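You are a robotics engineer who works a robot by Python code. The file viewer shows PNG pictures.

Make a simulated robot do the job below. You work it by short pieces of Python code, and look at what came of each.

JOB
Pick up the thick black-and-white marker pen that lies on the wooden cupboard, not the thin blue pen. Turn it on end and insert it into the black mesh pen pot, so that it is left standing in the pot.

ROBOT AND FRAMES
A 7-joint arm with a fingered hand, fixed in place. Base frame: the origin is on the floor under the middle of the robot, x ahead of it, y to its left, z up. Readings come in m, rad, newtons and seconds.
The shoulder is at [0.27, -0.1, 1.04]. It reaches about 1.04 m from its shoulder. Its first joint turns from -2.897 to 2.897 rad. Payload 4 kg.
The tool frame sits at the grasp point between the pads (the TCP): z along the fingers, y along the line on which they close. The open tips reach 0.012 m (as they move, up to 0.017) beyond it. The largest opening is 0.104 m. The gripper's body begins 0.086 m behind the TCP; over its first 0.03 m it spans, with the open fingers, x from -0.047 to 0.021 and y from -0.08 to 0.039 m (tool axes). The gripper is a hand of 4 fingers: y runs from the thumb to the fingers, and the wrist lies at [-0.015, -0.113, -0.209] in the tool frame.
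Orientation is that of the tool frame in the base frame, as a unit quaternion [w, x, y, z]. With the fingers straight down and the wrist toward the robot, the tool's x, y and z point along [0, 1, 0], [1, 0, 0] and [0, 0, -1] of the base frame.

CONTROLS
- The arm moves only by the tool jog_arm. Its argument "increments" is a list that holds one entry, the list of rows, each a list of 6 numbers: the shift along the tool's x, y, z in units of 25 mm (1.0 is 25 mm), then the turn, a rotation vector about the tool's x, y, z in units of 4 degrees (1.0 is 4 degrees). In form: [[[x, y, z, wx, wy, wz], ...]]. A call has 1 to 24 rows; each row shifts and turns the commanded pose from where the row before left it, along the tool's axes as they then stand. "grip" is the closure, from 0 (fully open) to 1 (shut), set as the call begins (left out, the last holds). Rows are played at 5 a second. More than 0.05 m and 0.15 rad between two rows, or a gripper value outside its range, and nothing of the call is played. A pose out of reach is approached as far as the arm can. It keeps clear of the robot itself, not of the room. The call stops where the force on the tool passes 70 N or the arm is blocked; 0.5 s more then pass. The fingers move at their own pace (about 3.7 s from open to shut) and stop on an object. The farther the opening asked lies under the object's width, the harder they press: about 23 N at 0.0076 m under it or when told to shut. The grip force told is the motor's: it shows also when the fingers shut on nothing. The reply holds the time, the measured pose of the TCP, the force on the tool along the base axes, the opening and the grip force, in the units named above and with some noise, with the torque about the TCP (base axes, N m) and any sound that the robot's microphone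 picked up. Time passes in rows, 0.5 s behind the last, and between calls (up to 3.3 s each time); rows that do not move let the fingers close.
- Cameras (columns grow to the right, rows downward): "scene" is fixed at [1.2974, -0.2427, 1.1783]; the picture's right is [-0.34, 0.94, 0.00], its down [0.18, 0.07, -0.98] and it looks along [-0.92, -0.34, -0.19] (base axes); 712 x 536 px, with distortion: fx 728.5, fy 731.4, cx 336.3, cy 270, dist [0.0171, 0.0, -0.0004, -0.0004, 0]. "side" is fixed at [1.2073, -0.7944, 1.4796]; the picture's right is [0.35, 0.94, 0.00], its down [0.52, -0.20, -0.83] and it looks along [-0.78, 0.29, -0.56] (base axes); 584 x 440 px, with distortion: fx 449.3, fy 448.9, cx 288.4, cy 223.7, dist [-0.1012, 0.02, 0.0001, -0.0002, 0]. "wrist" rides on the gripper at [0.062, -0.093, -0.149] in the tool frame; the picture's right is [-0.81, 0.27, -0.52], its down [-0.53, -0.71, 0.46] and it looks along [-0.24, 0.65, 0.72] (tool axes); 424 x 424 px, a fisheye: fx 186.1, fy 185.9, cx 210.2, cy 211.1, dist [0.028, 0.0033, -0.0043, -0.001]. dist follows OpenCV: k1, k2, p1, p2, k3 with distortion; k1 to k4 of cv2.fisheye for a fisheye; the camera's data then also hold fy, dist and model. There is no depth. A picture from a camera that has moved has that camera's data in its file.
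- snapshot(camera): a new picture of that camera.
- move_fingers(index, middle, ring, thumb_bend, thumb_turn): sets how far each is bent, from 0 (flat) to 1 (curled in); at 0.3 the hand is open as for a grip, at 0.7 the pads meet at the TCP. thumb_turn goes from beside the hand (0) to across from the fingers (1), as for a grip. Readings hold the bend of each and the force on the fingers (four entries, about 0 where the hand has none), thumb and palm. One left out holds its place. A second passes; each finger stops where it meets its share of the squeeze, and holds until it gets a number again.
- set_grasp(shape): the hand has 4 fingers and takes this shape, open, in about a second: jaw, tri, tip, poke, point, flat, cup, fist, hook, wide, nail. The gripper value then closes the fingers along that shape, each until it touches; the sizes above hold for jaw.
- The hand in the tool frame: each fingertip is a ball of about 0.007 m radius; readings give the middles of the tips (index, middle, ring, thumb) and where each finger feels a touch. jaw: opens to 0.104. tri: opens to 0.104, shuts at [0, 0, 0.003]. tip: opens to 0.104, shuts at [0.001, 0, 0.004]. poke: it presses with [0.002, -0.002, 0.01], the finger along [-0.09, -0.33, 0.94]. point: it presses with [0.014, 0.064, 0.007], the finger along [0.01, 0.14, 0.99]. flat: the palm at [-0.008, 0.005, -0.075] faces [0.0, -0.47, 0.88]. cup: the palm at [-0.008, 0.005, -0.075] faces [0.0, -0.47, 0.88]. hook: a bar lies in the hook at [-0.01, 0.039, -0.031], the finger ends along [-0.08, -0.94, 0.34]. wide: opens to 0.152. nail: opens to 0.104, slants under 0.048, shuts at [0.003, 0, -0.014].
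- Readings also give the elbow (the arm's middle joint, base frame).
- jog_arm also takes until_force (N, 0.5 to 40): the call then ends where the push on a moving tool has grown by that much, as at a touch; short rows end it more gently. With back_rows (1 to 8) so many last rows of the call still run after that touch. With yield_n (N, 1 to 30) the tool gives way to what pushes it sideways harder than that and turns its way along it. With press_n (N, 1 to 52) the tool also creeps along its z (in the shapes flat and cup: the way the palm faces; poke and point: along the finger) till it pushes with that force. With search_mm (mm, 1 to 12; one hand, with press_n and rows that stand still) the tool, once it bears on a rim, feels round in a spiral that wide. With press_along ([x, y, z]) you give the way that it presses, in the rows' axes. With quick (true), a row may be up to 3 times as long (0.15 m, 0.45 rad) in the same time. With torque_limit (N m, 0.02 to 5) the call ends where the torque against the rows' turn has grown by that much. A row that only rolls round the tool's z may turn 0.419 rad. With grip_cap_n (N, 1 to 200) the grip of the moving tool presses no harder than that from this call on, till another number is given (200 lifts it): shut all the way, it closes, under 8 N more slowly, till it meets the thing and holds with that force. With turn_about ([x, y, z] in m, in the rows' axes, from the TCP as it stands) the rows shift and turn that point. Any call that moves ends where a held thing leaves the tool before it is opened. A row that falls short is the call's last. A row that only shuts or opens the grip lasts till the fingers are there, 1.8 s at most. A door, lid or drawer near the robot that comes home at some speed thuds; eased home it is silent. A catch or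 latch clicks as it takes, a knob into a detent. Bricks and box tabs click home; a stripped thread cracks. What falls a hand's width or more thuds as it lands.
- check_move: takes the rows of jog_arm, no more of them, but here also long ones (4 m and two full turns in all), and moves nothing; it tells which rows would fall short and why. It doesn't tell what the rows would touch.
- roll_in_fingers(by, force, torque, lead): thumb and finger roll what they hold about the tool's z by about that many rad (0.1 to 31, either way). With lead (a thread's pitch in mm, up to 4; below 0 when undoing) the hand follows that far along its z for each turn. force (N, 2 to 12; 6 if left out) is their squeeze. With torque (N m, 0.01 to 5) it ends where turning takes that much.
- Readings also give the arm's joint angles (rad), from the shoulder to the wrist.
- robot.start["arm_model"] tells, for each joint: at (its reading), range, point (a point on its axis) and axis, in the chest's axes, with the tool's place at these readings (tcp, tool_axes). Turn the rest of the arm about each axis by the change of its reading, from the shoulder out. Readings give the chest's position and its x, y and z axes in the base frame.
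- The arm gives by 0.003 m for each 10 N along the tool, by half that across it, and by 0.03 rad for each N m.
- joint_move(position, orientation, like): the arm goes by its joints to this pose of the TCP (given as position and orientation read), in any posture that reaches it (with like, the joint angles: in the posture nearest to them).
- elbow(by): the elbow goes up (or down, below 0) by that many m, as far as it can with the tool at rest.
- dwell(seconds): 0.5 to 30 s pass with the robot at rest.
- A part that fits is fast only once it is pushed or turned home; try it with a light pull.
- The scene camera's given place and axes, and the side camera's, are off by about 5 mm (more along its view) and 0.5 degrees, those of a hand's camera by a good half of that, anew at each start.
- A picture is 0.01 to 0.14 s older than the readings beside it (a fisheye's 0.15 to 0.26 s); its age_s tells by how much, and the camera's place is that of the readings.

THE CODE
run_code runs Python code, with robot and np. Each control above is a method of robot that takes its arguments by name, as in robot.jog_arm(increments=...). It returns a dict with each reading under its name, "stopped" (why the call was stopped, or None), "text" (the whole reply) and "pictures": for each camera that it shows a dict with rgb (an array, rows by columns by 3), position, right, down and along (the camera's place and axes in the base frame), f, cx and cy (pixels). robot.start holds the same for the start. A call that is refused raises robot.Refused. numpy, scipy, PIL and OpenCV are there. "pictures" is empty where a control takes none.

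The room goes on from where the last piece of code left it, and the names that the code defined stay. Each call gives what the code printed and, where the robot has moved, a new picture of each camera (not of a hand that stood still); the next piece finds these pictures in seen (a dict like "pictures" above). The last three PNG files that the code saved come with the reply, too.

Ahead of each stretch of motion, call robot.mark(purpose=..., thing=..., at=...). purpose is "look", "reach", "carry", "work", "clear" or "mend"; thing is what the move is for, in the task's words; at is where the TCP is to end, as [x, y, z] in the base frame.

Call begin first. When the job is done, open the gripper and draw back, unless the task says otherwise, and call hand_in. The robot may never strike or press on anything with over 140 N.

Request:
begin()

```text
The code runs in /workdir/runs/start0.
t: 0.0
position: [0.7022, -0.2251, 1.1113]
orientation: [-0.001, 0.708, 0.707, -0.001]
ft_force: [-0.1, -0.2, 0.1]
moment: [-0.01, -0.01, 0.01]
width: 0.1036
grip_force: 0.0
shape: jaw
bend: [0.3, 0.3, 0.3, 0.3, 0.97]
finger forces: [0.0, 0.1, 0.0, 0.0, 0.1, 0.1]
fingertips: [[0.0063, 0.0582, 0.0037], [-0.0107, 0.0587, 0.0035], [-0.0278, 0.0594, 0.0004], [0.0002, -0.059, 0.0025]]
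joint angles: [0.234, -0.103, -0.166, 2.169, 0.463, 0.515, -0.745]
elbow: [0.2612, -0.1052, 1.4649]
chest position: [0.2714, -0.0005, 1.0383]
chest axes: [[1.0, 0.0004, -0.0015], [-0.0004, 1.0, 0.001], [0.0015, -0.001, 1.0]]
at 0 s; pictures: scene, wrist, side
```

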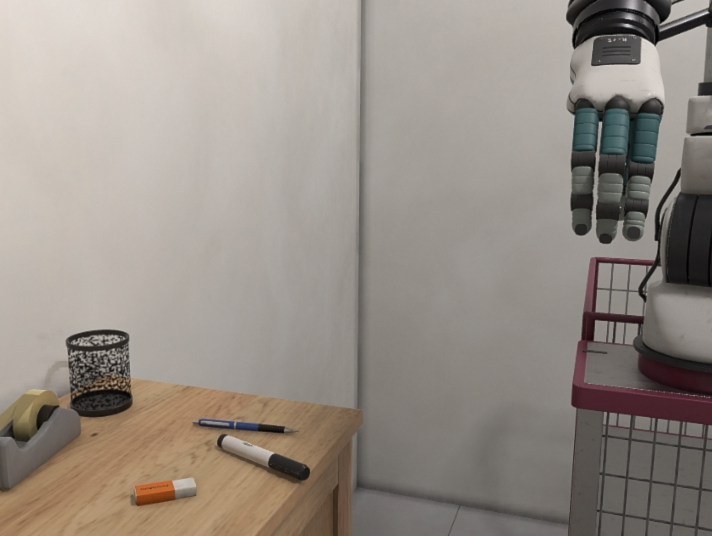

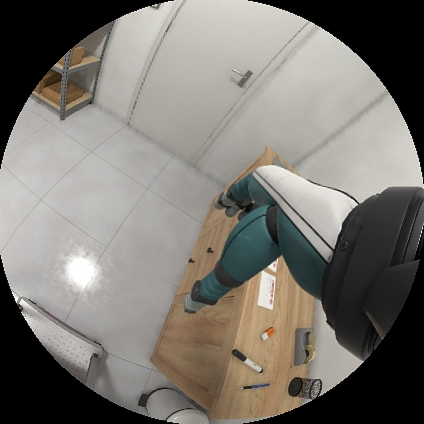

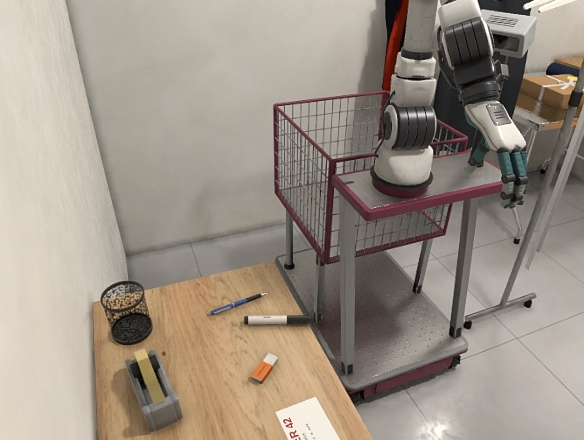

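```python
import cv2, json
from PIL import Image
S=robot.start
print({k:(v if k!='pictures' else None) for k,v in S.items()})
for c,p in S['pictures'].items():
    print(c,{k:v for k,v in p.items() if k!='rgb'})
def crop(p,box,s,name):
    im=Image.fromarray(np.asarray(p['rgb']).astype(np.uint8)).crop(box)
    im=im.resize((im.width*s,im.height*s),Image.BICUBIC); im.save(name)
P=S['pictures']
crop(P['scene'],(40,310,340,510),4,'a.png')
crop(P['side'],(80,260,330,400),5,'b.png')
crop(P['wrist'],(210,310,340,420),8,'c.png')
```

```text
{'stopped': None, 'text': 't: 0.0\nposition: [0.7022, -0.2251, 1.1113]\norientation: [-0.001, 0.708, 0.707, -0.001]\nft_force: [-0.1, -0.2, 0.1]\nmoment: [-0.01, -0.01, 0.01]\nwidth: 0.1036\ngrip_force: 0.0\nshape: jaw\nbend: [0.3, 0.3, 0.3, 0.3, 0.97]\nfinger forces: [0.0, 0.1, 0.0, 0.0, 0.1, 0.1]\nfingertips: [[0.0063, 0.0582, 0.0037], [-0.0107, 0.0587, 0.0035], [-0.0278, 0.0594, 0.0004], [0.0002, -0.059, 0.0025]]\njoint angles: [0.234, -0.103, -0.166, 2.169, 0.463, 0.515, -0.745]\nelbow: [0.2612, -0.1052, 1.4649]\nchest position: [0.2714, -0.0005, 1.0383]\nchest axes: [[1.0, 0.0004, -0.0015], [-0.0004, 1.0, 0.001], [0.0015, -0.001, 1.0]]', 't': 0.0, 'position': [0.7022, -0.2251, 1.1113], 'orientation': [-0.001, 0.708, 0.707, -0.001], 'ft_force': [-0.1, -0.2, 0.1], 'moment': [-0.01, -0.01, 0.01], 'width': 0.1036, 'grip_force': 0.0, 'shape': 'jaw', 'bend': [0.3, 0.3, 0.3, 0.3, 0.97], 'finger forces': [0.0, 0.1, 0.0, 0.0, 0.1, 0.1], 'fingertips': [[0.0063, 0.0582, 0.0037], [-0.0107, 0.0587, 0.0035], [-0.0278, 0.0594, 0.0004], [0.0002, -0.059, 0.0025]], 'joint angles': [0.234, -0.103, -0.166, 2.169, 0.463, 0.515, -0.745], 'elbow': [0.2612, -0.1052, 1.4649], 'chest position': [0.2714, -0.0005, 1.0383], 'chest axes': [[1.0, 0.0004, -0.0015], [-0.0004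, 1.0, 0.001], [0.0015, -0.001, 1.0]], 'pictures': None, 'arm_model': {'at': [0.23475, -0.10263, -0.16581, 2.16875, 0.46321, 0.51557, -0.74526], 'range': [[-2.86234, 2.86234], [-1.46608, 2.05949], [-2.56563, 2.56563], [0.03491, 2.56563], [-2.86234, 2.86234], [-2.00713, 2.00713], [-3.00197, 3.00197]], 'point': [[-0.0013, -0.0991, -0.1428], [-0.0015, -0.0989, 0.0012], [-0.0144, -0.0958, 0.1277], [-0.0077, -0.104, 0.427], [0.1075, -0.1523, 0.4051], [0.3155, -0.2379, 0.2837], [0.3577, -0.238, 0.2278]], 'axis': [[0.0015, -0.001, -1.0], [0.2326, 0.9726, -0.0006], [-0.1011, 0.0248, 0.9946], [0.3891, 0.9211, 0.0166], [0.8137, -0.3352, -0.4749], [0.541, 0.7354, 0.408], [0.6031, -0.0012, -0.7977]], 'slides': [False, False, False, False, False, False, False], 'tcp': [0.4293, -0.2233, 0.0746], 'tool_axes': [[0.0002, 1.0, -0.0014], [1.0, -0.0001, 0.0016], [0.0016, -0.0014, -1.0]]}}
scene {'position': array([ 1.2974, -0.2427,  1.1783]), 'right': array([-0.3416,  0.9399,  0.    ]), 'down': array([ 0.18  ,  0.0654, -0.9815]), 'along': array([-0.9225, -0.3353, -0.1915]), 'f': 728.5, 'cx': 336.3, 'cy': 270.0, 'fy': 731.4, 'dist': array([ 0.0171,  0.    , -0.0004, -0.0004,  0.    ]), 'model': 'radial', 'age_s': 0.075}
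wrist {'position': array([ 0.6107, -0.1641,  1.2594]), 'right': array([ 0.2766, -0.8103,  0.5166]), 'down': array([-0.7137, -0.5332, -0.4542]), 'along': array([ 0.6435, -0.243 , -0.7259]), 'f': 186.1, 'cx': 210.2, 'cy': 211.1, 'fy': 185.9, 'dist': array([ 0.028 ,  0.0033, -0.0043, -0.001 ]), 'model': 'fisheye', 'age_s': 0.196}
side {'position': array([ 1.2073, -0.7944,  1.4796]), 'right': array([0.3499, 0.9368, 0.    ]), 'down': array([ 0.5244, -0.1959, -0.8286]), 'along': array([-0.7762,  0.29  , -0.5598]), 'f': 449.3, 'cx': 288.4, 'cy': 223.7, 'fy': 448.9, 'dist': array([-1.012e-01,  2.000e-02,  1.000e-04, -2.000e-04,  0.000e+00]), 'model': 'radial', 'age_s': 0.053}
at 0 s; pictures: a.png, b.png, c.png
```

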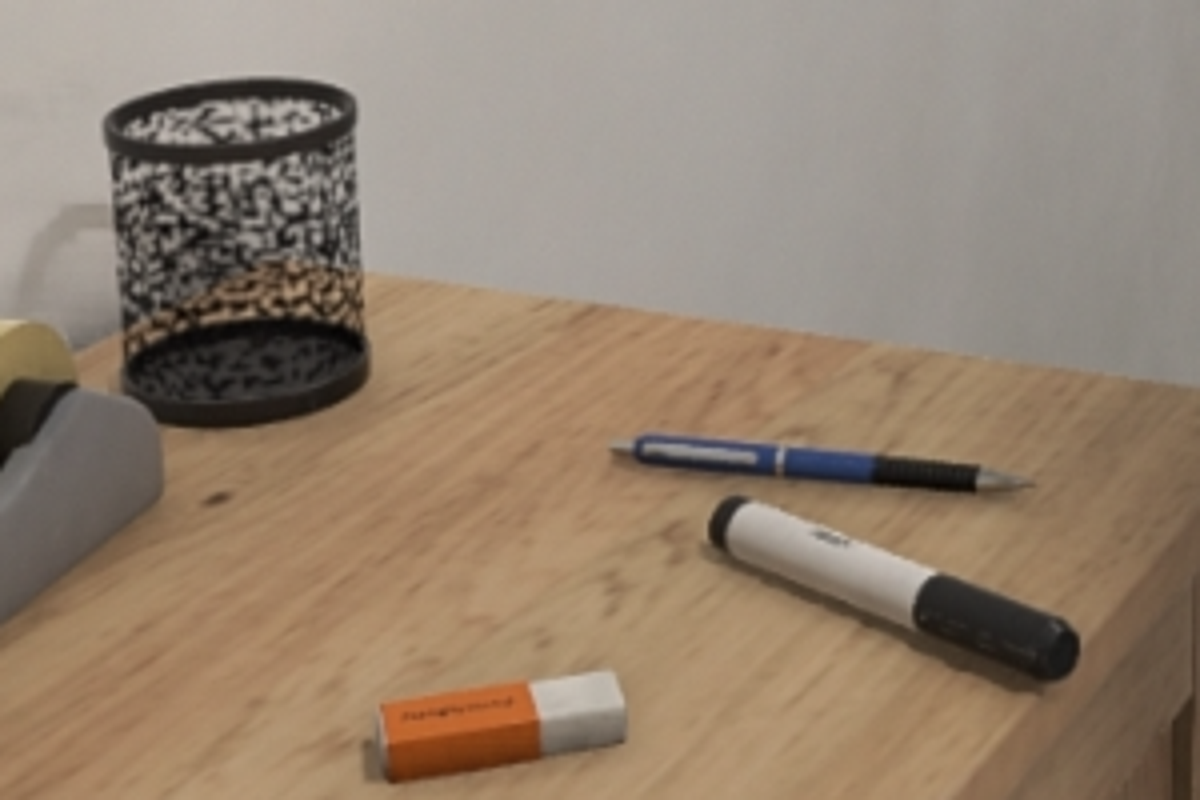

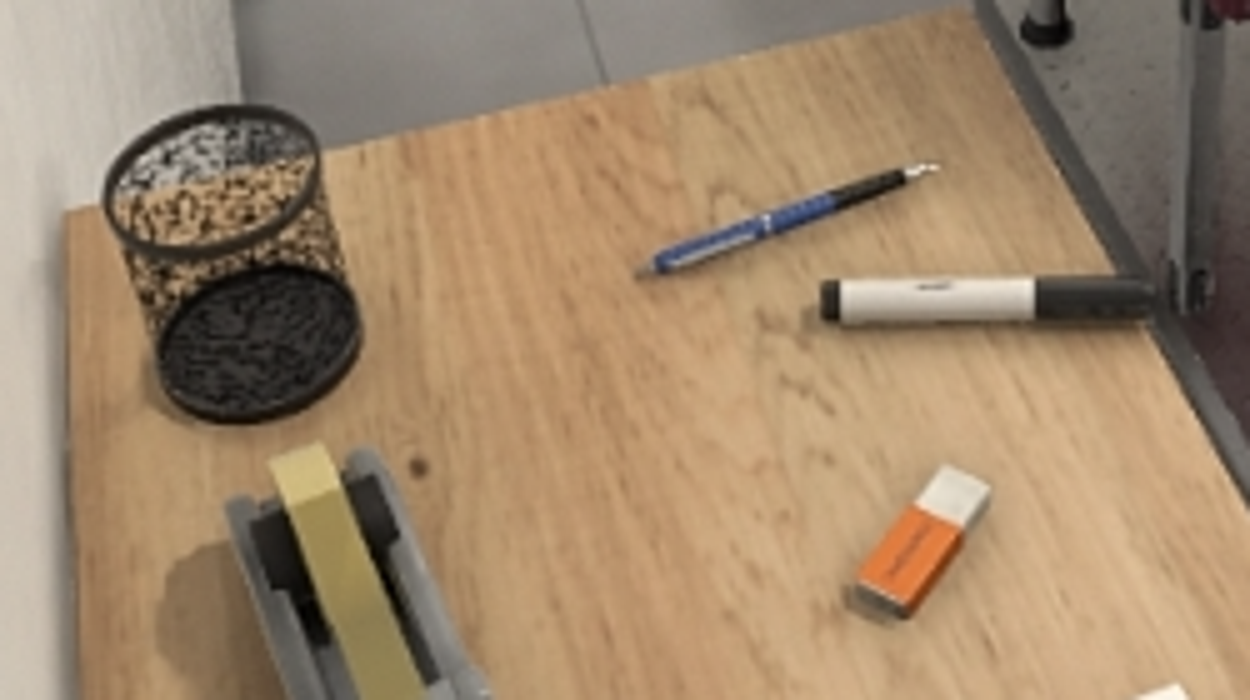

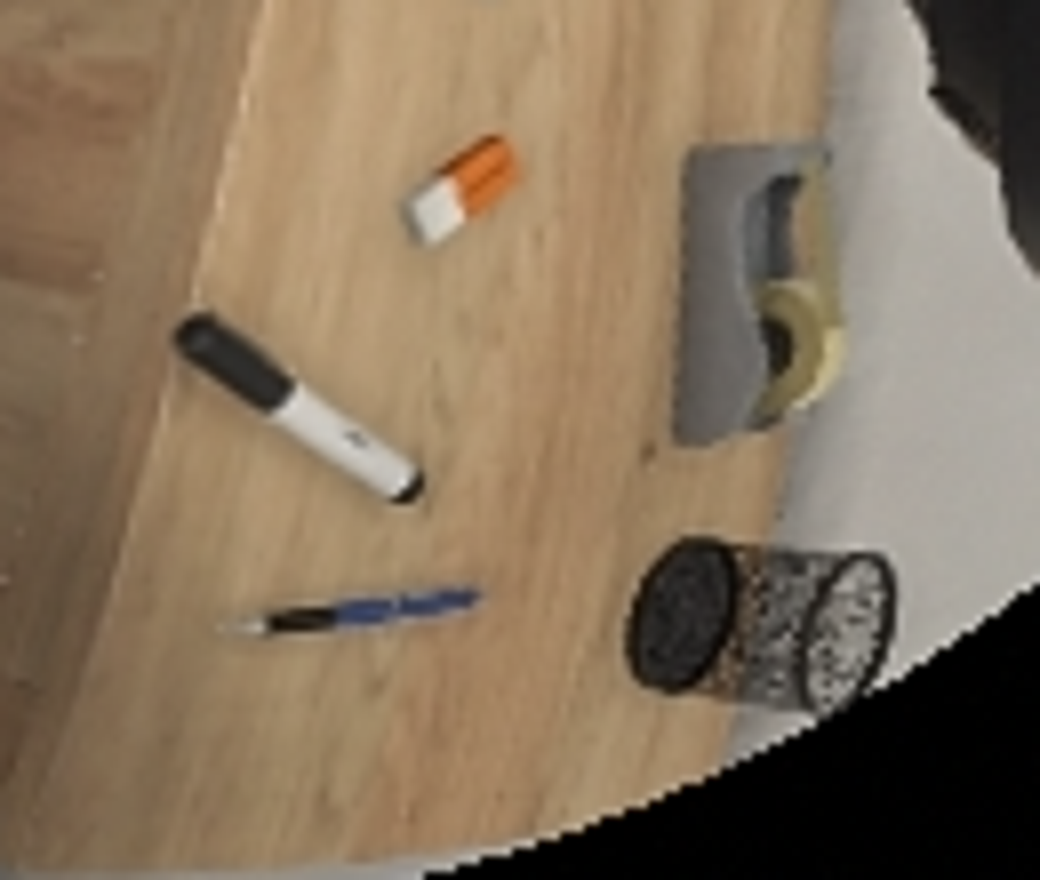

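```python
from scipy.spatial.transform import Rotation as Rot
from scipy.optimize import least_squares
def KD(p): return np.array([[p['f'],0,p['cx']],[0,p['fy'],p['cy']],[0,0,1.]]),np.array(p['dist'],float)
def Rc(p): return np.array([p['right'],p['down'],p['along']],float)
def ray(p,uv):
    K,D=KD(p); a=np.array([[uv]],float)
    n=(cv2.fisheye.undistortPoints(a,K,D) if p['model']=='fisheye' else cv2.undistortPoints(a,K,D))[0,0]
    d=Rc(p).T@np.array([n[0],n[1],1]); return np.array(p['position']),d/np.linalg.norm(d)
def proj(p,X):
    X=np.atleast_2d(X); c=(X-np.array(p['position']))@Rc(p).T; K,D=KD(p)
    if p['model']=='fisheye':
        r=np.hypot(c[:,0],c[:,1]); th=np.arctan2(r,c[:,2]); td=th*(1+D[0]*th**2+D[1]*th**4+D[2]*th**6+D[3]*th**8)
        return np.c_[K[0,0]*td*c[:,0]/r+K[0,2],K[1,1]*td*c[:,1]/r+K[1,2]]
    return cv2.projectPoints(c,np.zeros(3),np.zeros(3),K,D)[0][:,0]
def tri(obs):
    A=np.zeros((3,3));b=np.zeros(3)
    for p,uv in obs:
        o,d=ray(p,uv);M=np.eye(3)-np.outer(d,d);A+=M;b+=M@o
    X=np.linalg.solve(A,b); return X,[np.round(proj(p,X)[0]-uv,1) for p,uv in obs]
a=lambda x,y:(P['scene'],np.array([40+x/4-.5,310+y/4-.5]))
b=lambda x,y:(P['side'],np.array([80+x/5-.5,260+y/5-.5]))
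c=lambda x,y:(P['wrist'],np.array([210+x/8-.5,310+y/8-.5]))
pts={'tail':[a(722,520),b(820,301),c(414,491)],
'capend':[a(1060,651),b(1157,298),c(190,332)],
'capjoin':[a(930,601),b(1035,299),c(281,396)],
'bluetip':[a(1034,485),b(942,166),c(218,629)],
'bluetail':[a(610,448),b(637,272),c(490,594)],
'potrim':[a(231,120),b(212,180),c(850,632)],
'potbase':[a(246,375),b(258,346),c(680,615)],
'knot':[a(217,498),b(419,466),c(650,453)],
'eraser':[a(500,700),b(925,535),c(465,187)],
}
for k,o in pts.items():
    X,r=tri(o);print(k,X.round(4),r, tri(o[:2])[0].round(4))
print(tri([(P['scene'],np.array([361,410])),b(972,6)]))
for uv in [(93,302),(96,439),(274,261),(372,439)]:
    o,d=ray(P['side'],uv);print(uv,o+d*(0.8-o[2])/d[2])
```

```text
tail [ 0.5754 -0.6544  0.8119] [array([-0.8,  0.3]), array([ 0.5, -0.1]), array([0. , 0.2])] [ 0.5737 -0.6548  0.8111]
capend [ 0.6216 -0.5254  0.8123] [array([-0.5,  1.3]), array([ 0.7, -0.2]), array([0.4, 0.4])] [ 0.6203 -0.5261  0.8122]
capjoin [ 0.6053 -0.5723  0.8127] [array([-1. ,  0.4]), array([ 0.6, -0.1]), array([0. , 0.3])] [ 0.6032 -0.5726  0.8115]
bluetip [ 0.511  -0.5803  0.8065] [array([-0.7,  1.2]), array([ 0.8, -0.1]), array([0.4, 0.5])] [ 0.5089 -0.581   0.8061]
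bluetail [ 0.5313 -0.7199  0.8082] [array([-1.1,  0.1]), array([0.8, 0.3]), array([0.1, 0.4])] [ 0.5277 -0.7209  0.8065]
potrim [ 0.5185 -0.8713  0.8975] [array([-2.2,  0.8]), array([ 1.4, -0. ]), array([0.2, 0.6])] [ 0.5133 -0.8734  0.8957]
potbase [ 0.5169 -0.8724  0.8054] [array([-1.7,  1.5]), array([ 1.3, -0.1]), array([0.5, 0.5])] [ 0.513  -0.8744  0.8045]
knot [ 0.5996 -0.8195  0.8039] [array([-1.7,  0.7]), array([1.2, 0. ]), array([0.2, 0.5])] [ 0.5958 -0.8212  0.8021]
eraser [ 0.7023 -0.6491  0.8137] [array([-1.1,  3.1]), array([ 1.5, -0.5]), array([0.9, 0.7])] [ 0.7004 -0.6509  0.8142]
(array([ 0.40414971, -0.53154045,  0.80171286]), [array([-0., -0.]), array([0., 0.])])
(93, 302) [ 0.40215846 -0.94946938  0.8       ]
(96, 439) [ 0.73982285 -0.95224566  0.8       ]
(274, 261) [ 0.40326792 -0.53101012  0.8       ]
(372, 439) [ 0.89076765 -0.53282335  0.8       ]
at 0 s; pictures: none, as the robot has not moved
```

```python
def avg(cam,n=6):
    ps=[robot.snapshot(camera=cam)['pictures'][cam] for _ in range(n)]
    p=dict(ps[-1]); p['rgb']=np.mean([np.asarray(q['rgb'],float) for q in ps],0)
    for k in ('position','right','down','along'): p[k]=np.mean([q[k] for q in ps],0)
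    return p
A0={c_:avg(c_) for c_ in ('scene','side','wrist')}
def circ(C,ax,r,n=60):
    ax=np.array(ax,float)/np.linalg.norm(ax); e=np.cross(ax,[0.3,0.5,0.8]);e/=np.linalg.norm(e);f=np.cross(ax,e)
    t=np.linspace(0,2*np.pi,n);return np.array(C)+r*(np.outer(np.cos(t),e)+np.outer(np.sin(t),f))
def over(p,box,s,curves,name=None,dots=()):
    im=np.array(Image.fromarray(np.asarray(p['rgb']).astype(np.uint8)).crop(box).resize(((box[2]-box[0])*s,(box[3]-box[1])*s),Image.BICUBIC))
    for cv in curves:
        uv=(proj(p,cv)+.5-np.array(box[:2]))*s
        cv2.polylines(im,[np.round(uv).astype(np.int32)],False,(0,255,0),1,cv2.LINE_AA)
    for d in dots:
        uv=(proj(p,d)[0]+.5-np.array(box[:2]))*s; cv2.circle(im,tuple(int(v) for v in np.round(uv)),3,(255,0,0),-1)
    if name: Image.fromarray(im).save(name)
    return im
tail=np.array([0.575,-0.6546,0.8118]);cap=np.array([0.6216,-0.5254,0.8125]);ax=(cap-tail)/np.linalg.norm(cap-tail)
pot=np.array([0.517,-0.872,0.897])
cs=[circ(tail,ax,.009),circ(tail+ax*.087,ax,.0098),circ(cap,ax,.009),circ(pot,[0,0,1],.041),circ([pot[0],pot[1],.805],[0,0,1],.041)]
over(A0['scene'],(40,310,340,510),4,cs,'a.png');over(A0['side'],(80,260,330,400),5,cs,'b.png');over(A0['wrist'],(210,310,340,420),8,cs,'c.png')

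def pose(r):
    q=r['orientation'];return np.array(r['position'],float),Rot.from_quat([q[1],q[2],q[3],q[0]])
def rows_from(p0,R0,path):
    rows=[];p,R=p0,R0
    for pn,Rn in path:
        rows.append([float(v) for v in np.r_[R.inv().apply(pn-p)/.025,np.degrees((R.inv()*Rn).as_rotvec())/4]]);p,R=pn,Rn
    return rows
def pickR(ax,tilt):
    x0=np.array([ax[0],ax[1],0]);x0/=np.linalg.norm(x0);z0=np.array([0,0,-1.]);y=np.cross(z0,x0)
    t=np.radians(tilt);z=np.cos(t)*z0+np.sin(t)*x0;return Rot.from_matrix(np.c_[np.cross(y,z),y,z])
p0,R0=pose(S)
Rp=pickR(ax,12);g=tail+ax*.025+[0,0,.007]
Ri=Rot.from_rotvec(np.cross(ax,[0,0,-1])*np.pi/2)*Rp
print(Rp.as_matrix().round(2),Ri.as_matrix().round(2))
path=[(g+[0,0,.07],Rp),(g,Rp),(g+[0,0,.1],Rp),(np.r_[pot[:2],1.05],Ri),(np.r_[pot[:2],.92],Ri)]
print(robot.check_move(increments=[rows_from(p0,R0,path)])['text'])
```

```text
[[ 0.33  0.94  0.07]
 [ 0.92 -0.34  0.2 ]
 [ 0.21  0.   -0.98]] [[ 0.07  0.94 -0.33]
 [ 0.2  -0.34 -0.92]
 [-0.98 -0.   -0.21]]
every row is in reach
fingertips at the last pose, as now bent (base frame): [[0.572, -0.893, 0.914], [0.571, -0.897, 0.931], [0.571, -0.897, 0.948], [0.461, -0.854, 0.92]]
at 0 s; pictures: scene, wrist, side, a.png, b.png, c.png
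```

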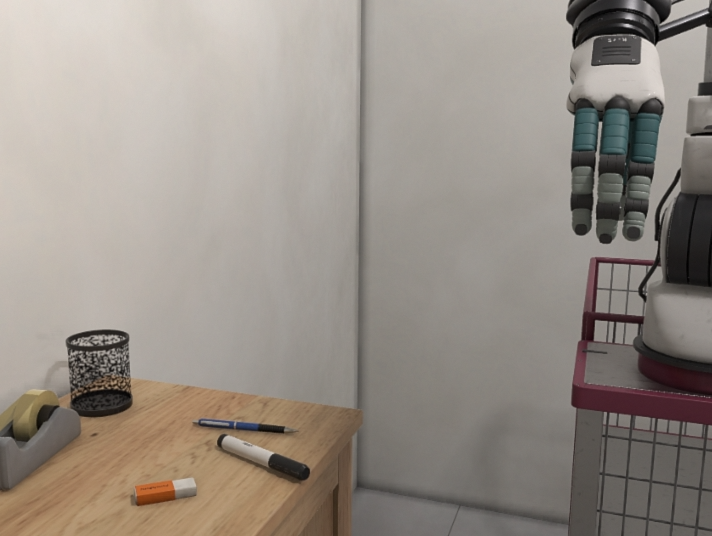

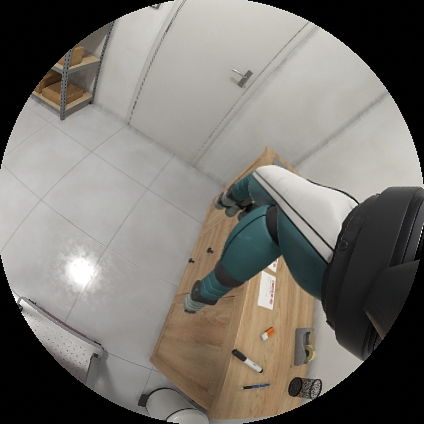

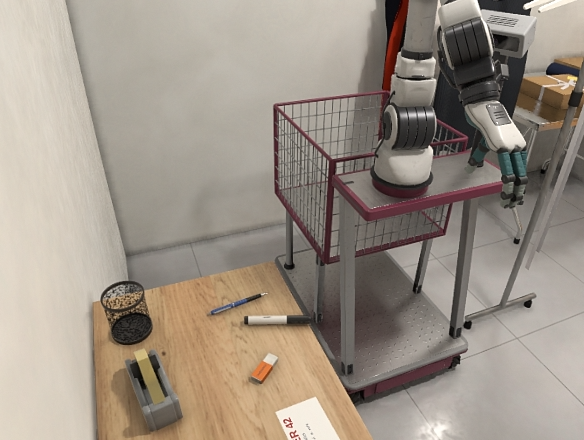

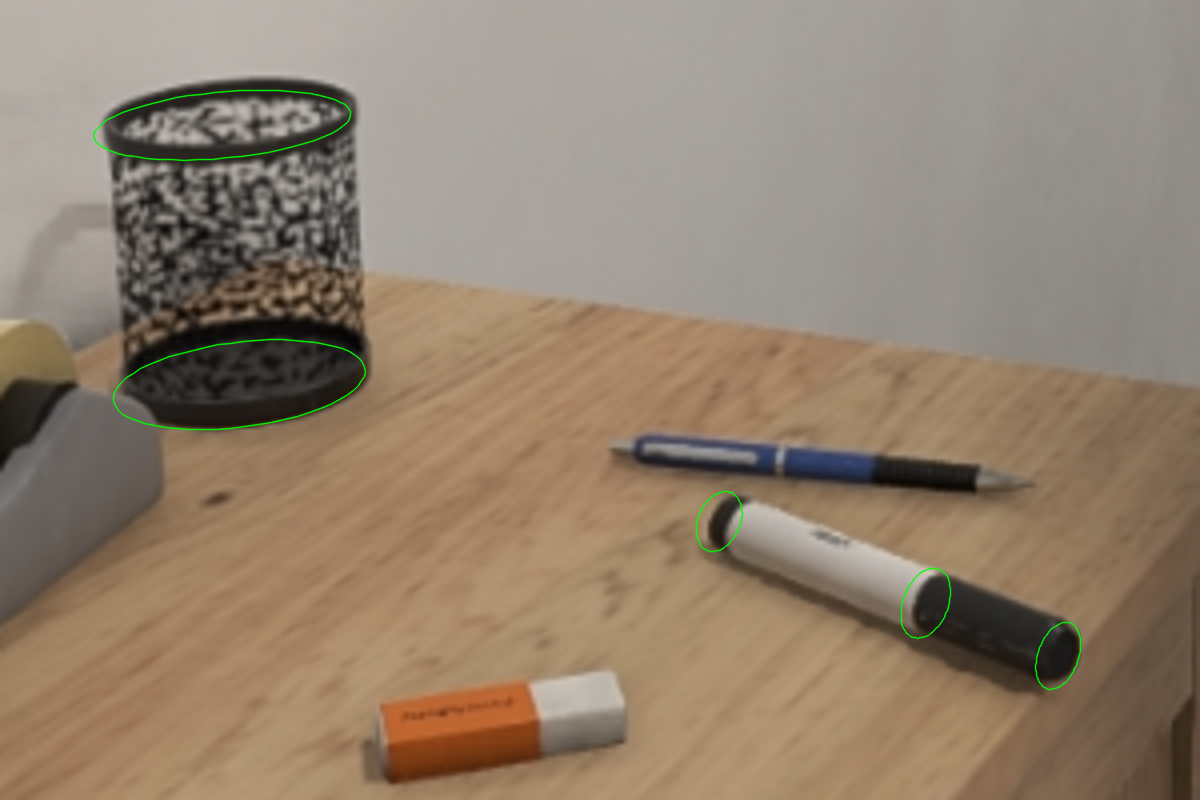

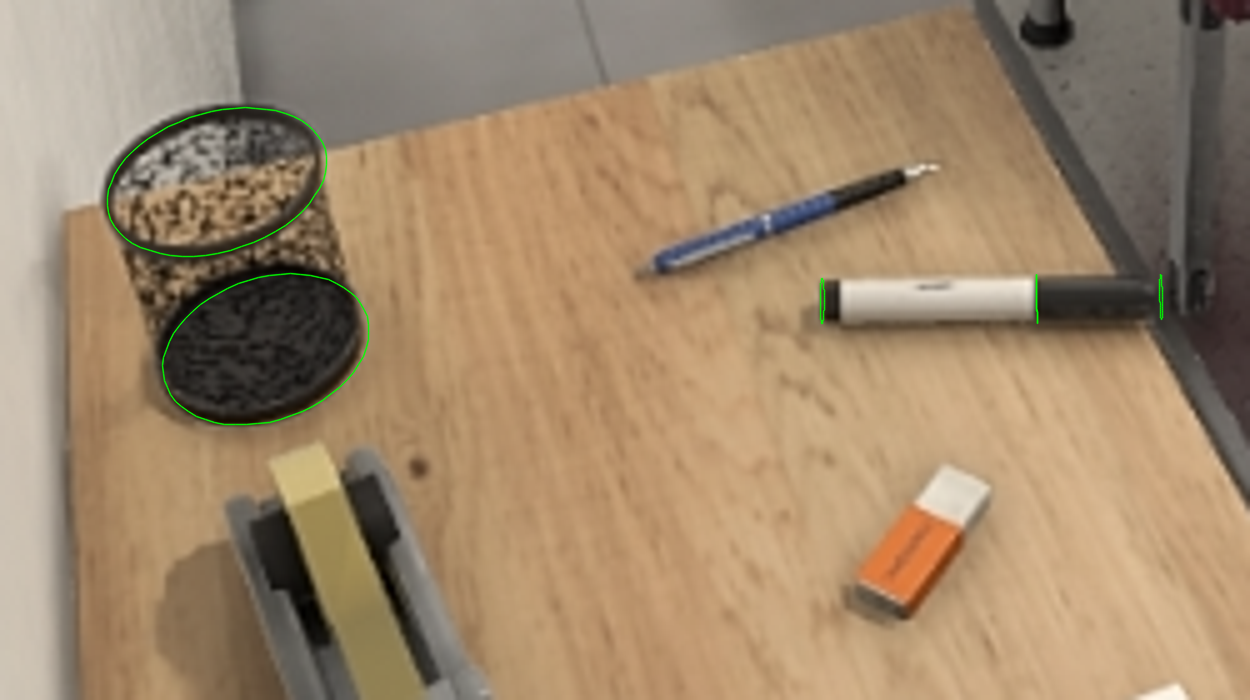

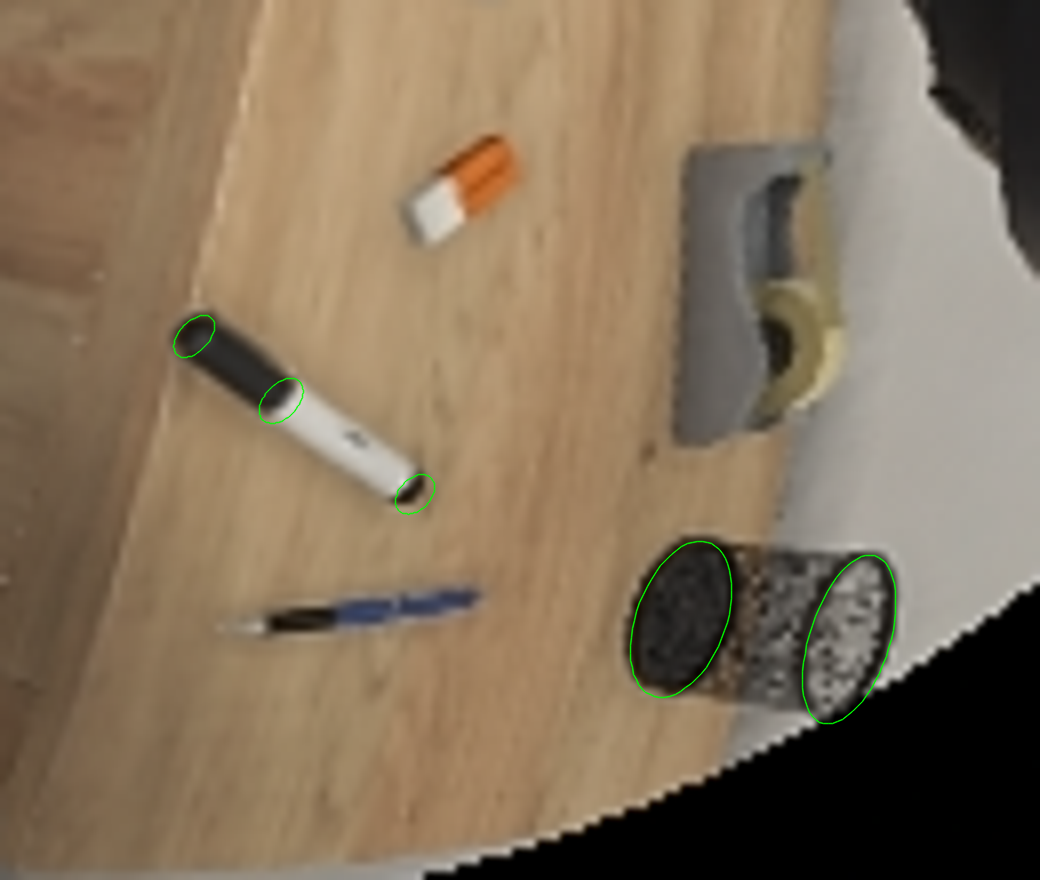

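```python
from scipy.spatial.transform import Slerp
def ease(s): return s*s*(3-2*s)
def bez(cp,s):
    cp=[np.array(c_,float) for c_ in cp]
    while len(cp)>1: cp=[(1-s)*u+s*v for u,v in zip(cp[:-1],cp[1:])]
    return cp[0]
def sl(Ra,Rb,s): return Ra*Rot.from_rotvec((Ra.inv()*Rb).as_rotvec()*float(np.clip(s,0,1)))
pre=g+[0,0,.045]
N=20
path=[(bez([p0,p0+[-.04,-.15,-.04],pre+[0,0,.13],pre],ease(i/N)),sl(R0,Rp,ease(i/N)*1.1)) for i in range(1,N+1)]
rows=rows_from(p0,R0,path)
print(np.linalg.norm(np.array(rows)[:,:3],axis=1).max()*.025)
ck=robot.check_move(increments=[rows]);print(ck['text'])
assert 'every row is in reach' in ck['text']
robot.mark(purpose='reach',thing='thick black-and-white marker pen',at=[float(v) for v in pre])
r=robot.set_grasp(shape='tri');print(r['text'])
r=robot.jog_arm(increments=[rows],grip=0.55);print(r['text'])
cmd=(pre.copy(),Rp)
```

```text
0.043591683372668166
every row is in reach
fingertips at the last pose, as now bent (base frame): [[0.641, -0.644, 0.863], [0.636, -0.66, 0.859], [0.63, -0.676, 0.859], [0.528, -0.61, 0.863]]
t: 0.9
position: [0.7016, -0.2254, 1.1097]
orientation: [-0.002, 0.708, 0.707, 0.0]
ft_force: [-0.5, 0.0, -0.7]
moment: [0.02, -0.01, 0.02]
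width: 0.1024
grip_force: 0.1
shape: tri
bend: [0.31, 0.3, 0.92, 0.3, 0.97]
finger forces: [0.0, 0.1, 0.0, 0.1, 0.0, 0.0]
fingertips: [[0.0092, 0.0586, 0.0031], [-0.0092, 0.0586, 0.0036], [-0.0244, -0.0064, -0.0503], [0.0002, -0.059, 0.0025]]
joint angles: [0.236, -0.103, -0.168, 2.168, 0.463, 0.518, -0.745]
elbow: [0.2668, -0.1054, 1.4641]
chest position: [0.2714, -0.0007, 1.0383]
chest axes: [[1.0, 0.0, -0.0015], [0.0, 1.0, 0.001], [0.0015, -0.001, 1.0]]
t: 5.9
position: [0.5836, -0.6297, 0.8657]
orientation: [-0.06, 0.814, 0.572, 0.086]
ft_force: [-0.2, -0.2, 0.2]
moment: [0.0, 0.0, 0.02]
width: 0.047
grip_force: 0.0
shape: tri
bend: [0.52, 0.52, 0.95, 0.51, 1.0]
finger forces: [0.0, 0.0, 0.0, 0.1, 0.0, 0.0]
fingertips: [[0.0088, 0.0301, 0.0039], [-0.0096, 0.03, 0.0043], [-0.025, -0.0073, -0.0552], [0.0001, -0.0308, 0.0028]]
joint angles: [0.929, 0.757, -0.442, 1.749, 1.344, 0.932, -1.813]
elbow: [0.4469, -0.3621, 1.3236]
joints allow a turn about the tool's z of: [4.014, -2.618]
chest position: [0.2721, -0.0015, 1.0388]
chest axes: [[1.0, 0.0, -0.0015], [0.0, 1.0, 0.0022], [0.0015, -0.0022, 1.0]]
at 6 s; pictures: scene, wrist, side
```

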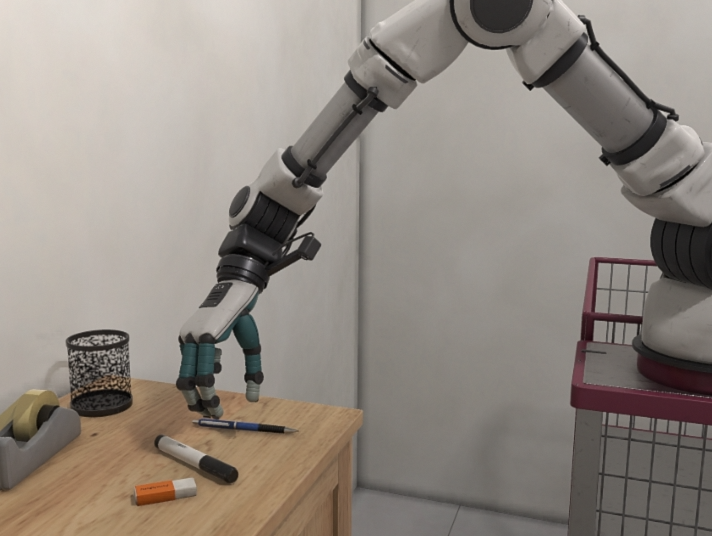

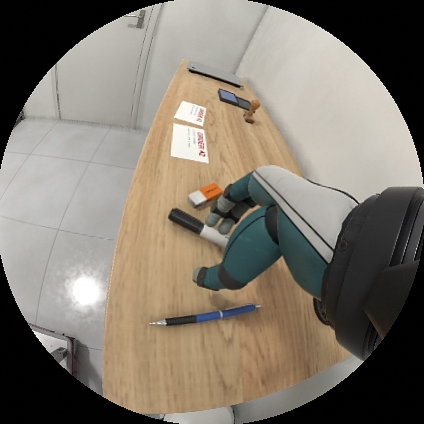

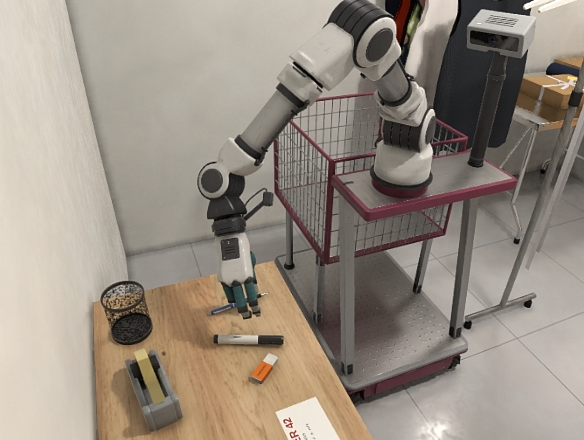

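```python
prev={k:dict(v) for k,v in seen.items()}
A1={c_:avg(c_,4) for c_ in ('scene','side','wrist')}
print(np.abs(A1['scene']['rgb'][425:490,145:245]-np.asarray(prev['scene']['rgb'],float)[425:490,145:245]).max())
p1,R1=pose(r);tips=p1+R1.apply(r['fingertips'])
dots=list(tips)+[tri(pts[k])[0] for k in ('bluetip','bluetail','eraser')]
over(A1['scene'],(130,360,310,510),6,[],'a.png',dots);over(A1['side'],(190,280,310,390),9,[],'b.png',dots);over(A1['wrist'],(135,170,285,340),6,[],'c.png',dots)
```

```text
3.5
at 6 s; pictures: a.png, b.png, c.png
```

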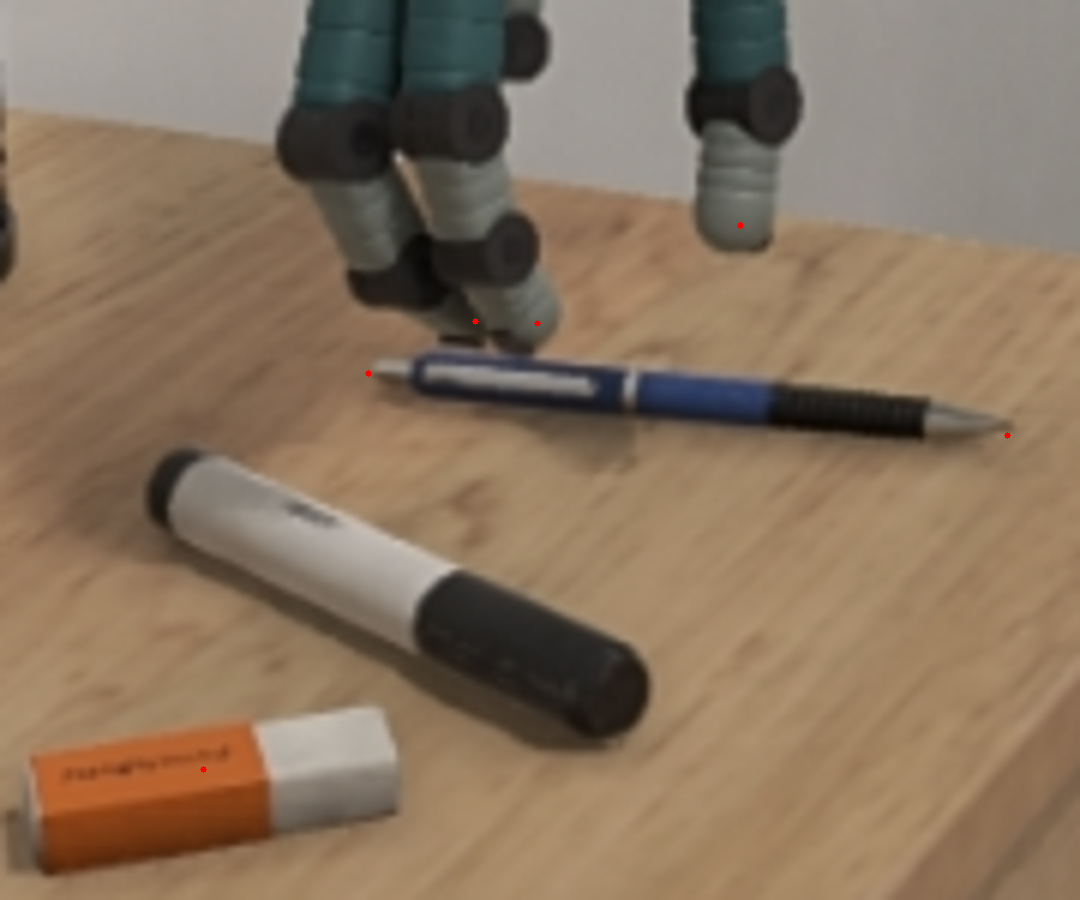

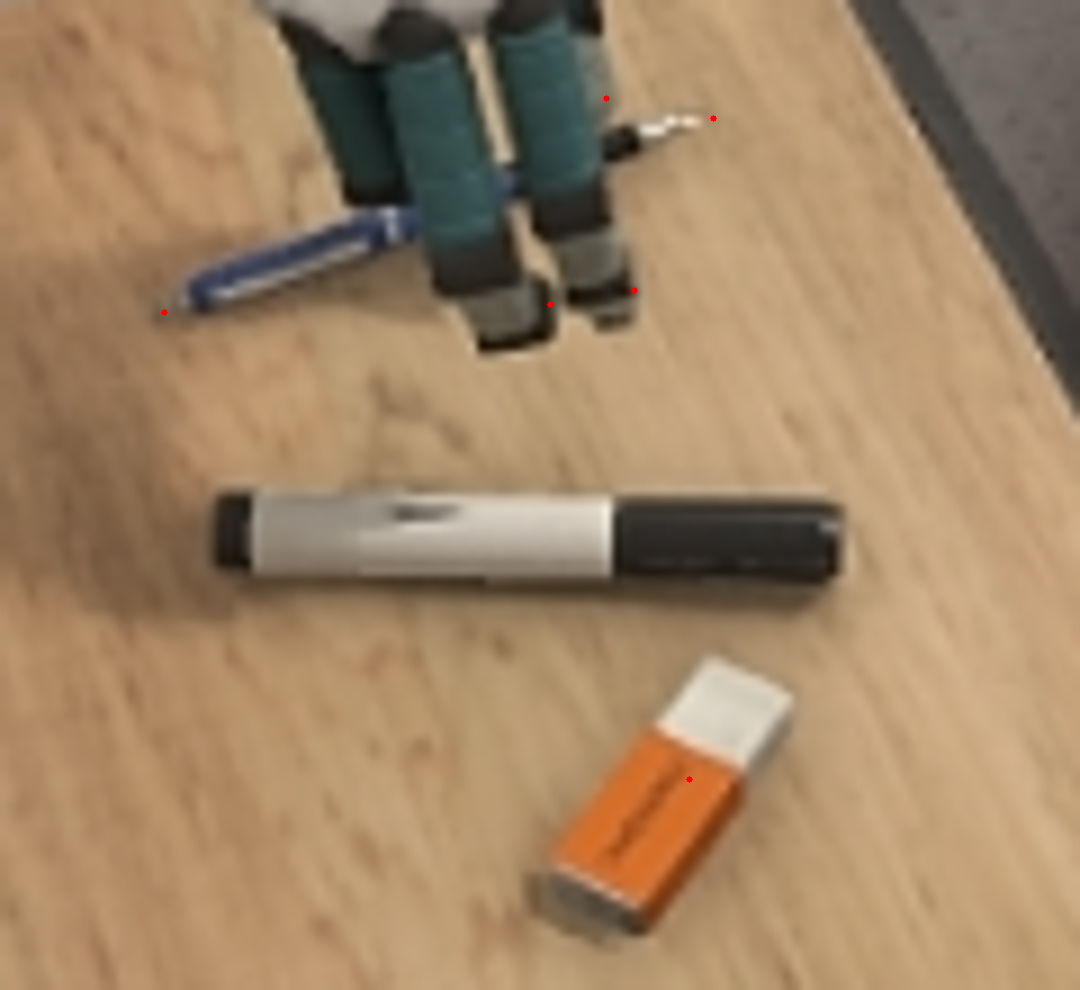

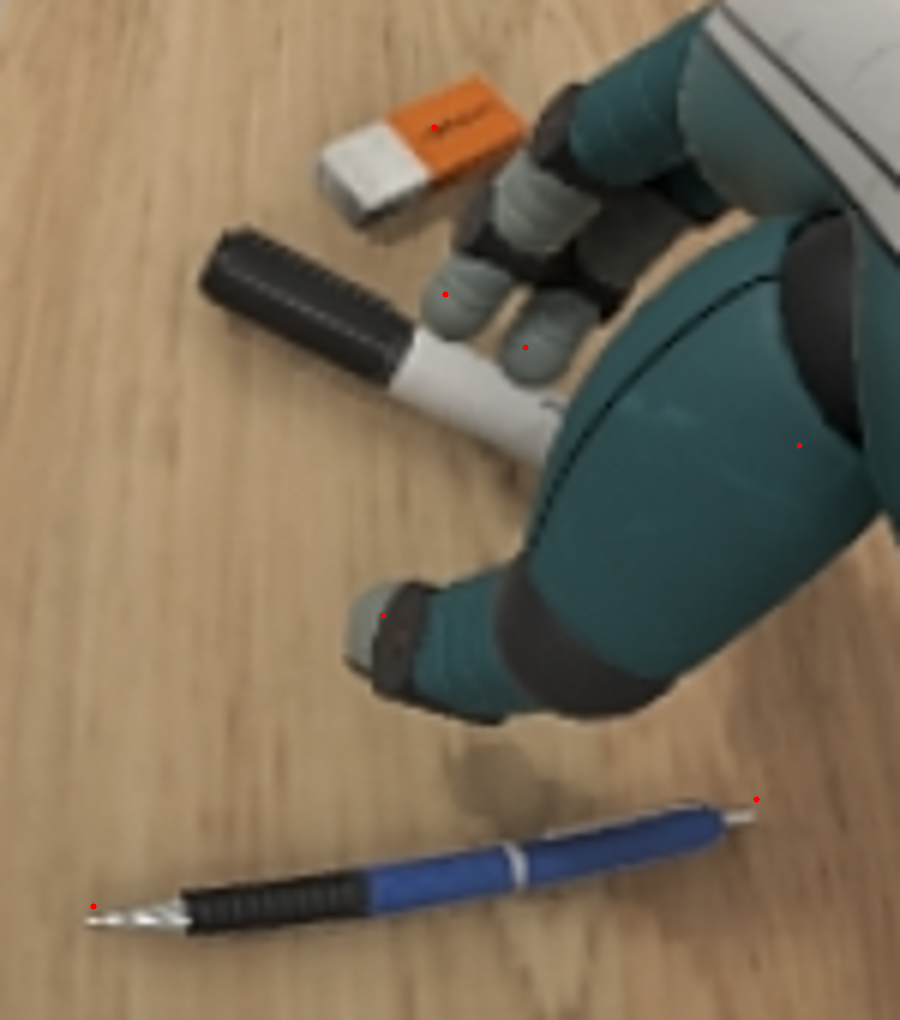

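```python
a0=lambda x,y:('scene',P['scene'],a(x,y)[1]);b0=lambda x,y:('side',P['side'],b(x,y)[1]);c0=lambda x,y:('wrist',A0['wrist'],c(x,y)[1])
def mk(A,cam,box,s): return lambda x,y:(cam,A[cam],np.array([box[0]+x/s-.5,box[1]+y/s-.5]))
a1=mk(A1,'scene',(130,360),6);b1=mk(A1,'side',(190,280),9);c1=mk(A1,'wrist',(135,170),6)
OB={'bluetip':[a1(1012,427),b1(708,118),c1(84,921),c0(218,629)],
'bluetail':[a1(372,372),b1(156,309),c1(757,815),c0(490,594)],
'bluering':[a1(631,391),b1(390,226),c1(517,865),c0(393,607)],
'bluegrip':[a1(774,404),b1(512,182),c1(369,893),c0(335,616)],
'bluecone':[a1(926,419),b1(640,136),c1(186,913),c0(266,624)],
'potrim':[a0(231,120),b0(212,180),c0(850,632)],
'knot':[a0(217,498),b0(419,466),c0(650,453)],
'oldjoin':[a0(933,602),b0(1035,299),c0(281,396)],
'join':[a1(446,614),b1(613,539),c1(405,357)],
'cap':[a1(619,696),b1(843,541),c1(212,259)],
'tail':[a1(170,486),b1(214,531)],
}
tips0=p0+R0.apply(S['fingertips'])
FX=[(tips[0],a1(526,318)),(tips[3],a1(734,216)),(tips[0],c1(458,303)),(tips[1],c1(535,351)),(tips[3],c1(388,622)),
 (tips0[0],('scene',P['scene'],np.array([633,230.]))),(tips0[1],('scene',P['scene'],np.array([605.5,231.]))),(tips0[2],('scene',P['scene'],np.array([580.5,225.])))]
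cams=['scene','side','wrist']
def fix(p,d):
    q=dict(p);M=Rc(p);q['position']=np.array(p['position'])+M.T@d[:3]
    M2=Rot.from_rotvec(d[3:]).as_matrix().T@M;q['right'],q['down'],q['along']=M2;return q
def BA(OB,FX):
    ks=list(OB)
    def res(v):
        D={c_:v[6*i:6*i+6] for i,c_ in enumerate(cams)};X=v[18:].reshape(-1,3);o=[]
        for c_ in cams: o+=list(D[c_]/(np.array([.004,.004,.007,.007,.007,.007])*(.55 if c_=='wrist' else 1)))
        for k,x in zip(ks,X):
            for c_,p,uv in OB[k]: o+=list((proj(fix(p,D[c_]),x)[0]-uv)/.5)
        for x,(c_,p,uv) in FX: o+=list((proj(fix(p,D[c_]),x)[0]-uv)/1.0)
        return np.array(o)
    v0=np.r_[np.zeros(18),np.concatenate([tri([(p,uv) for _,p,uv in OB[k]])[0] for k in ks])]
    s=least_squares(res,v0,x_scale=.005);print('rms',np.sqrt(np.mean(s.fun**2)),s.fun[-2*len(FX):].round(1))
    return {c_:s.x[6*i:6*i+6] for i,c_ in enumerate(cams)},dict(zip(ks,s.x[18:].reshape(-1,3)))
D,X=BA(OB,FX)
for k in D:print(k,D[k].round(4))
for k in X:print(k,X[k].round(4))
ax=X['cap']-X['tail'];L=np.linalg.norm(ax);ax/=L;print(L,ax)
```

```text
rms 0.48405627929248246 [ 0.2 -0.5 -0.5  0.4 -0.8 -0.8 -0.4  0.   0.8  0.3 -0.5  1.4  0.6 -0.9
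 -0.  -0.4]
scene [ 0.0017  0.0017 -0.0022  0.001   0.0002 -0.0017]
side [ 0.0018 -0.0012  0.0018 -0.0007  0.0018  0.0004]
wrist [-0.0015 -0.0022  0.0015 -0.0074  0.0008  0.0045]
bluetip [ 0.5097 -0.5771  0.8062]
bluetail [ 0.5285 -0.7184  0.8062]
bluering [ 0.5214 -0.66    0.8073]
bluegrip [ 0.5166 -0.6292  0.8071]
bluecone [ 0.5123 -0.5955  0.807 ]
potrim [ 0.5147 -0.8696  0.8958]
knot [ 0.5964 -0.8178  0.8018]
oldjoin [ 0.6032 -0.5691  0.8109]
join [ 0.6333 -0.6397  0.8104]
cap [ 0.6516 -0.5938  0.8107]
tail [ 0.602  -0.7204  0.8105]
0.1360662523501558 [0.3649744 0.931016  0.0017027]
at 6 s; pictures: none, as the robot has not moved
```

```python
ax[2]=0;ax/=np.linalg.norm(ax)
Rp=pickR(ax,12)
g=X['tail']+ax*.0205-Rp.apply([0,0,.004]);g[2]=0.8155
pa,Ra=cmd
g1=g+[0,0,.008]
N=9
path=[(bez([pa,np.r_[g[:2],pa[2]],np.r_[g[:2],pa[2]-.008],g1],ease(i/N)),sl(Ra,Rp,ease(i/N)*1.4)) for i in range(1,N+1)]
robot.mark(purpose='reach',thing='thick black-and-white marker pen',at=[float(v) for v in g])
r=robot.jog_arm(increments=[rows_from(pa,Ra,path)]);print(r['position'],g1,r['ft_force'],r['stopped'])
if not r['stopped']:
    r=robot.jog_arm(increments=[rows_from(g1,Rp,[(g1-[0,0,d],Rp) for d in (.0035,.006,.008)])],until_force=2.5);print(r['text'])
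cmd=(g.copy(),Rp)
A2={c_:avg(c_,2) for c_ in cams}
over(A2['scene'],(110,370,270,510),6,[],'a.png');over(A2['side'],(185,290,305,390),8,[],'b.png');over(A2['wrist'],(115,170,265,320),6,[],'c.png')
```

```text
[0.6106, -0.7015, 0.825] [ 0.60914035 -0.70212264  0.8235    ] [-0.3, 1.0, -0.5] None
t: 9.0
position: [0.6089, -0.702, 0.8171]
orientation: [-0.06, 0.82, 0.562, 0.089]
ft_force: [0.4, -1.0, -0.5]
moment: [-0.01, 0.0, 0.0]
width: 0.047
grip_force: 0.0
shape: tri
bend: [0.52, 0.52, 0.95, 0.51, 1.0]
finger forces: [0.1, 0.1, 0.0, 0.1, 0.1, 0.0]
fingertips: [[0.0088, 0.0301, 0.0039], [-0.0096, 0.03, 0.0043], [-0.025, -0.0073, -0.0552], [0.0001, -0.0308, 0.0028]]
joint angles: [0.988, 0.956, -0.407, 1.471, 1.342, 0.944, -1.709]
elbow: [0.4595, -0.4143, 1.2548]
joints allow a turn about the tool's z of: [3.142, -1.396]
chest position: [0.2721, -0.0018, 1.0388]
chest axes: [[1.0, 0.0, -0.0016], [0.0, 1.0, 0.0024], [0.0016, -0.0024, 1.0]]
at 9 s; pictures: scene, wrist, side, a.png, b.png, c.png
```

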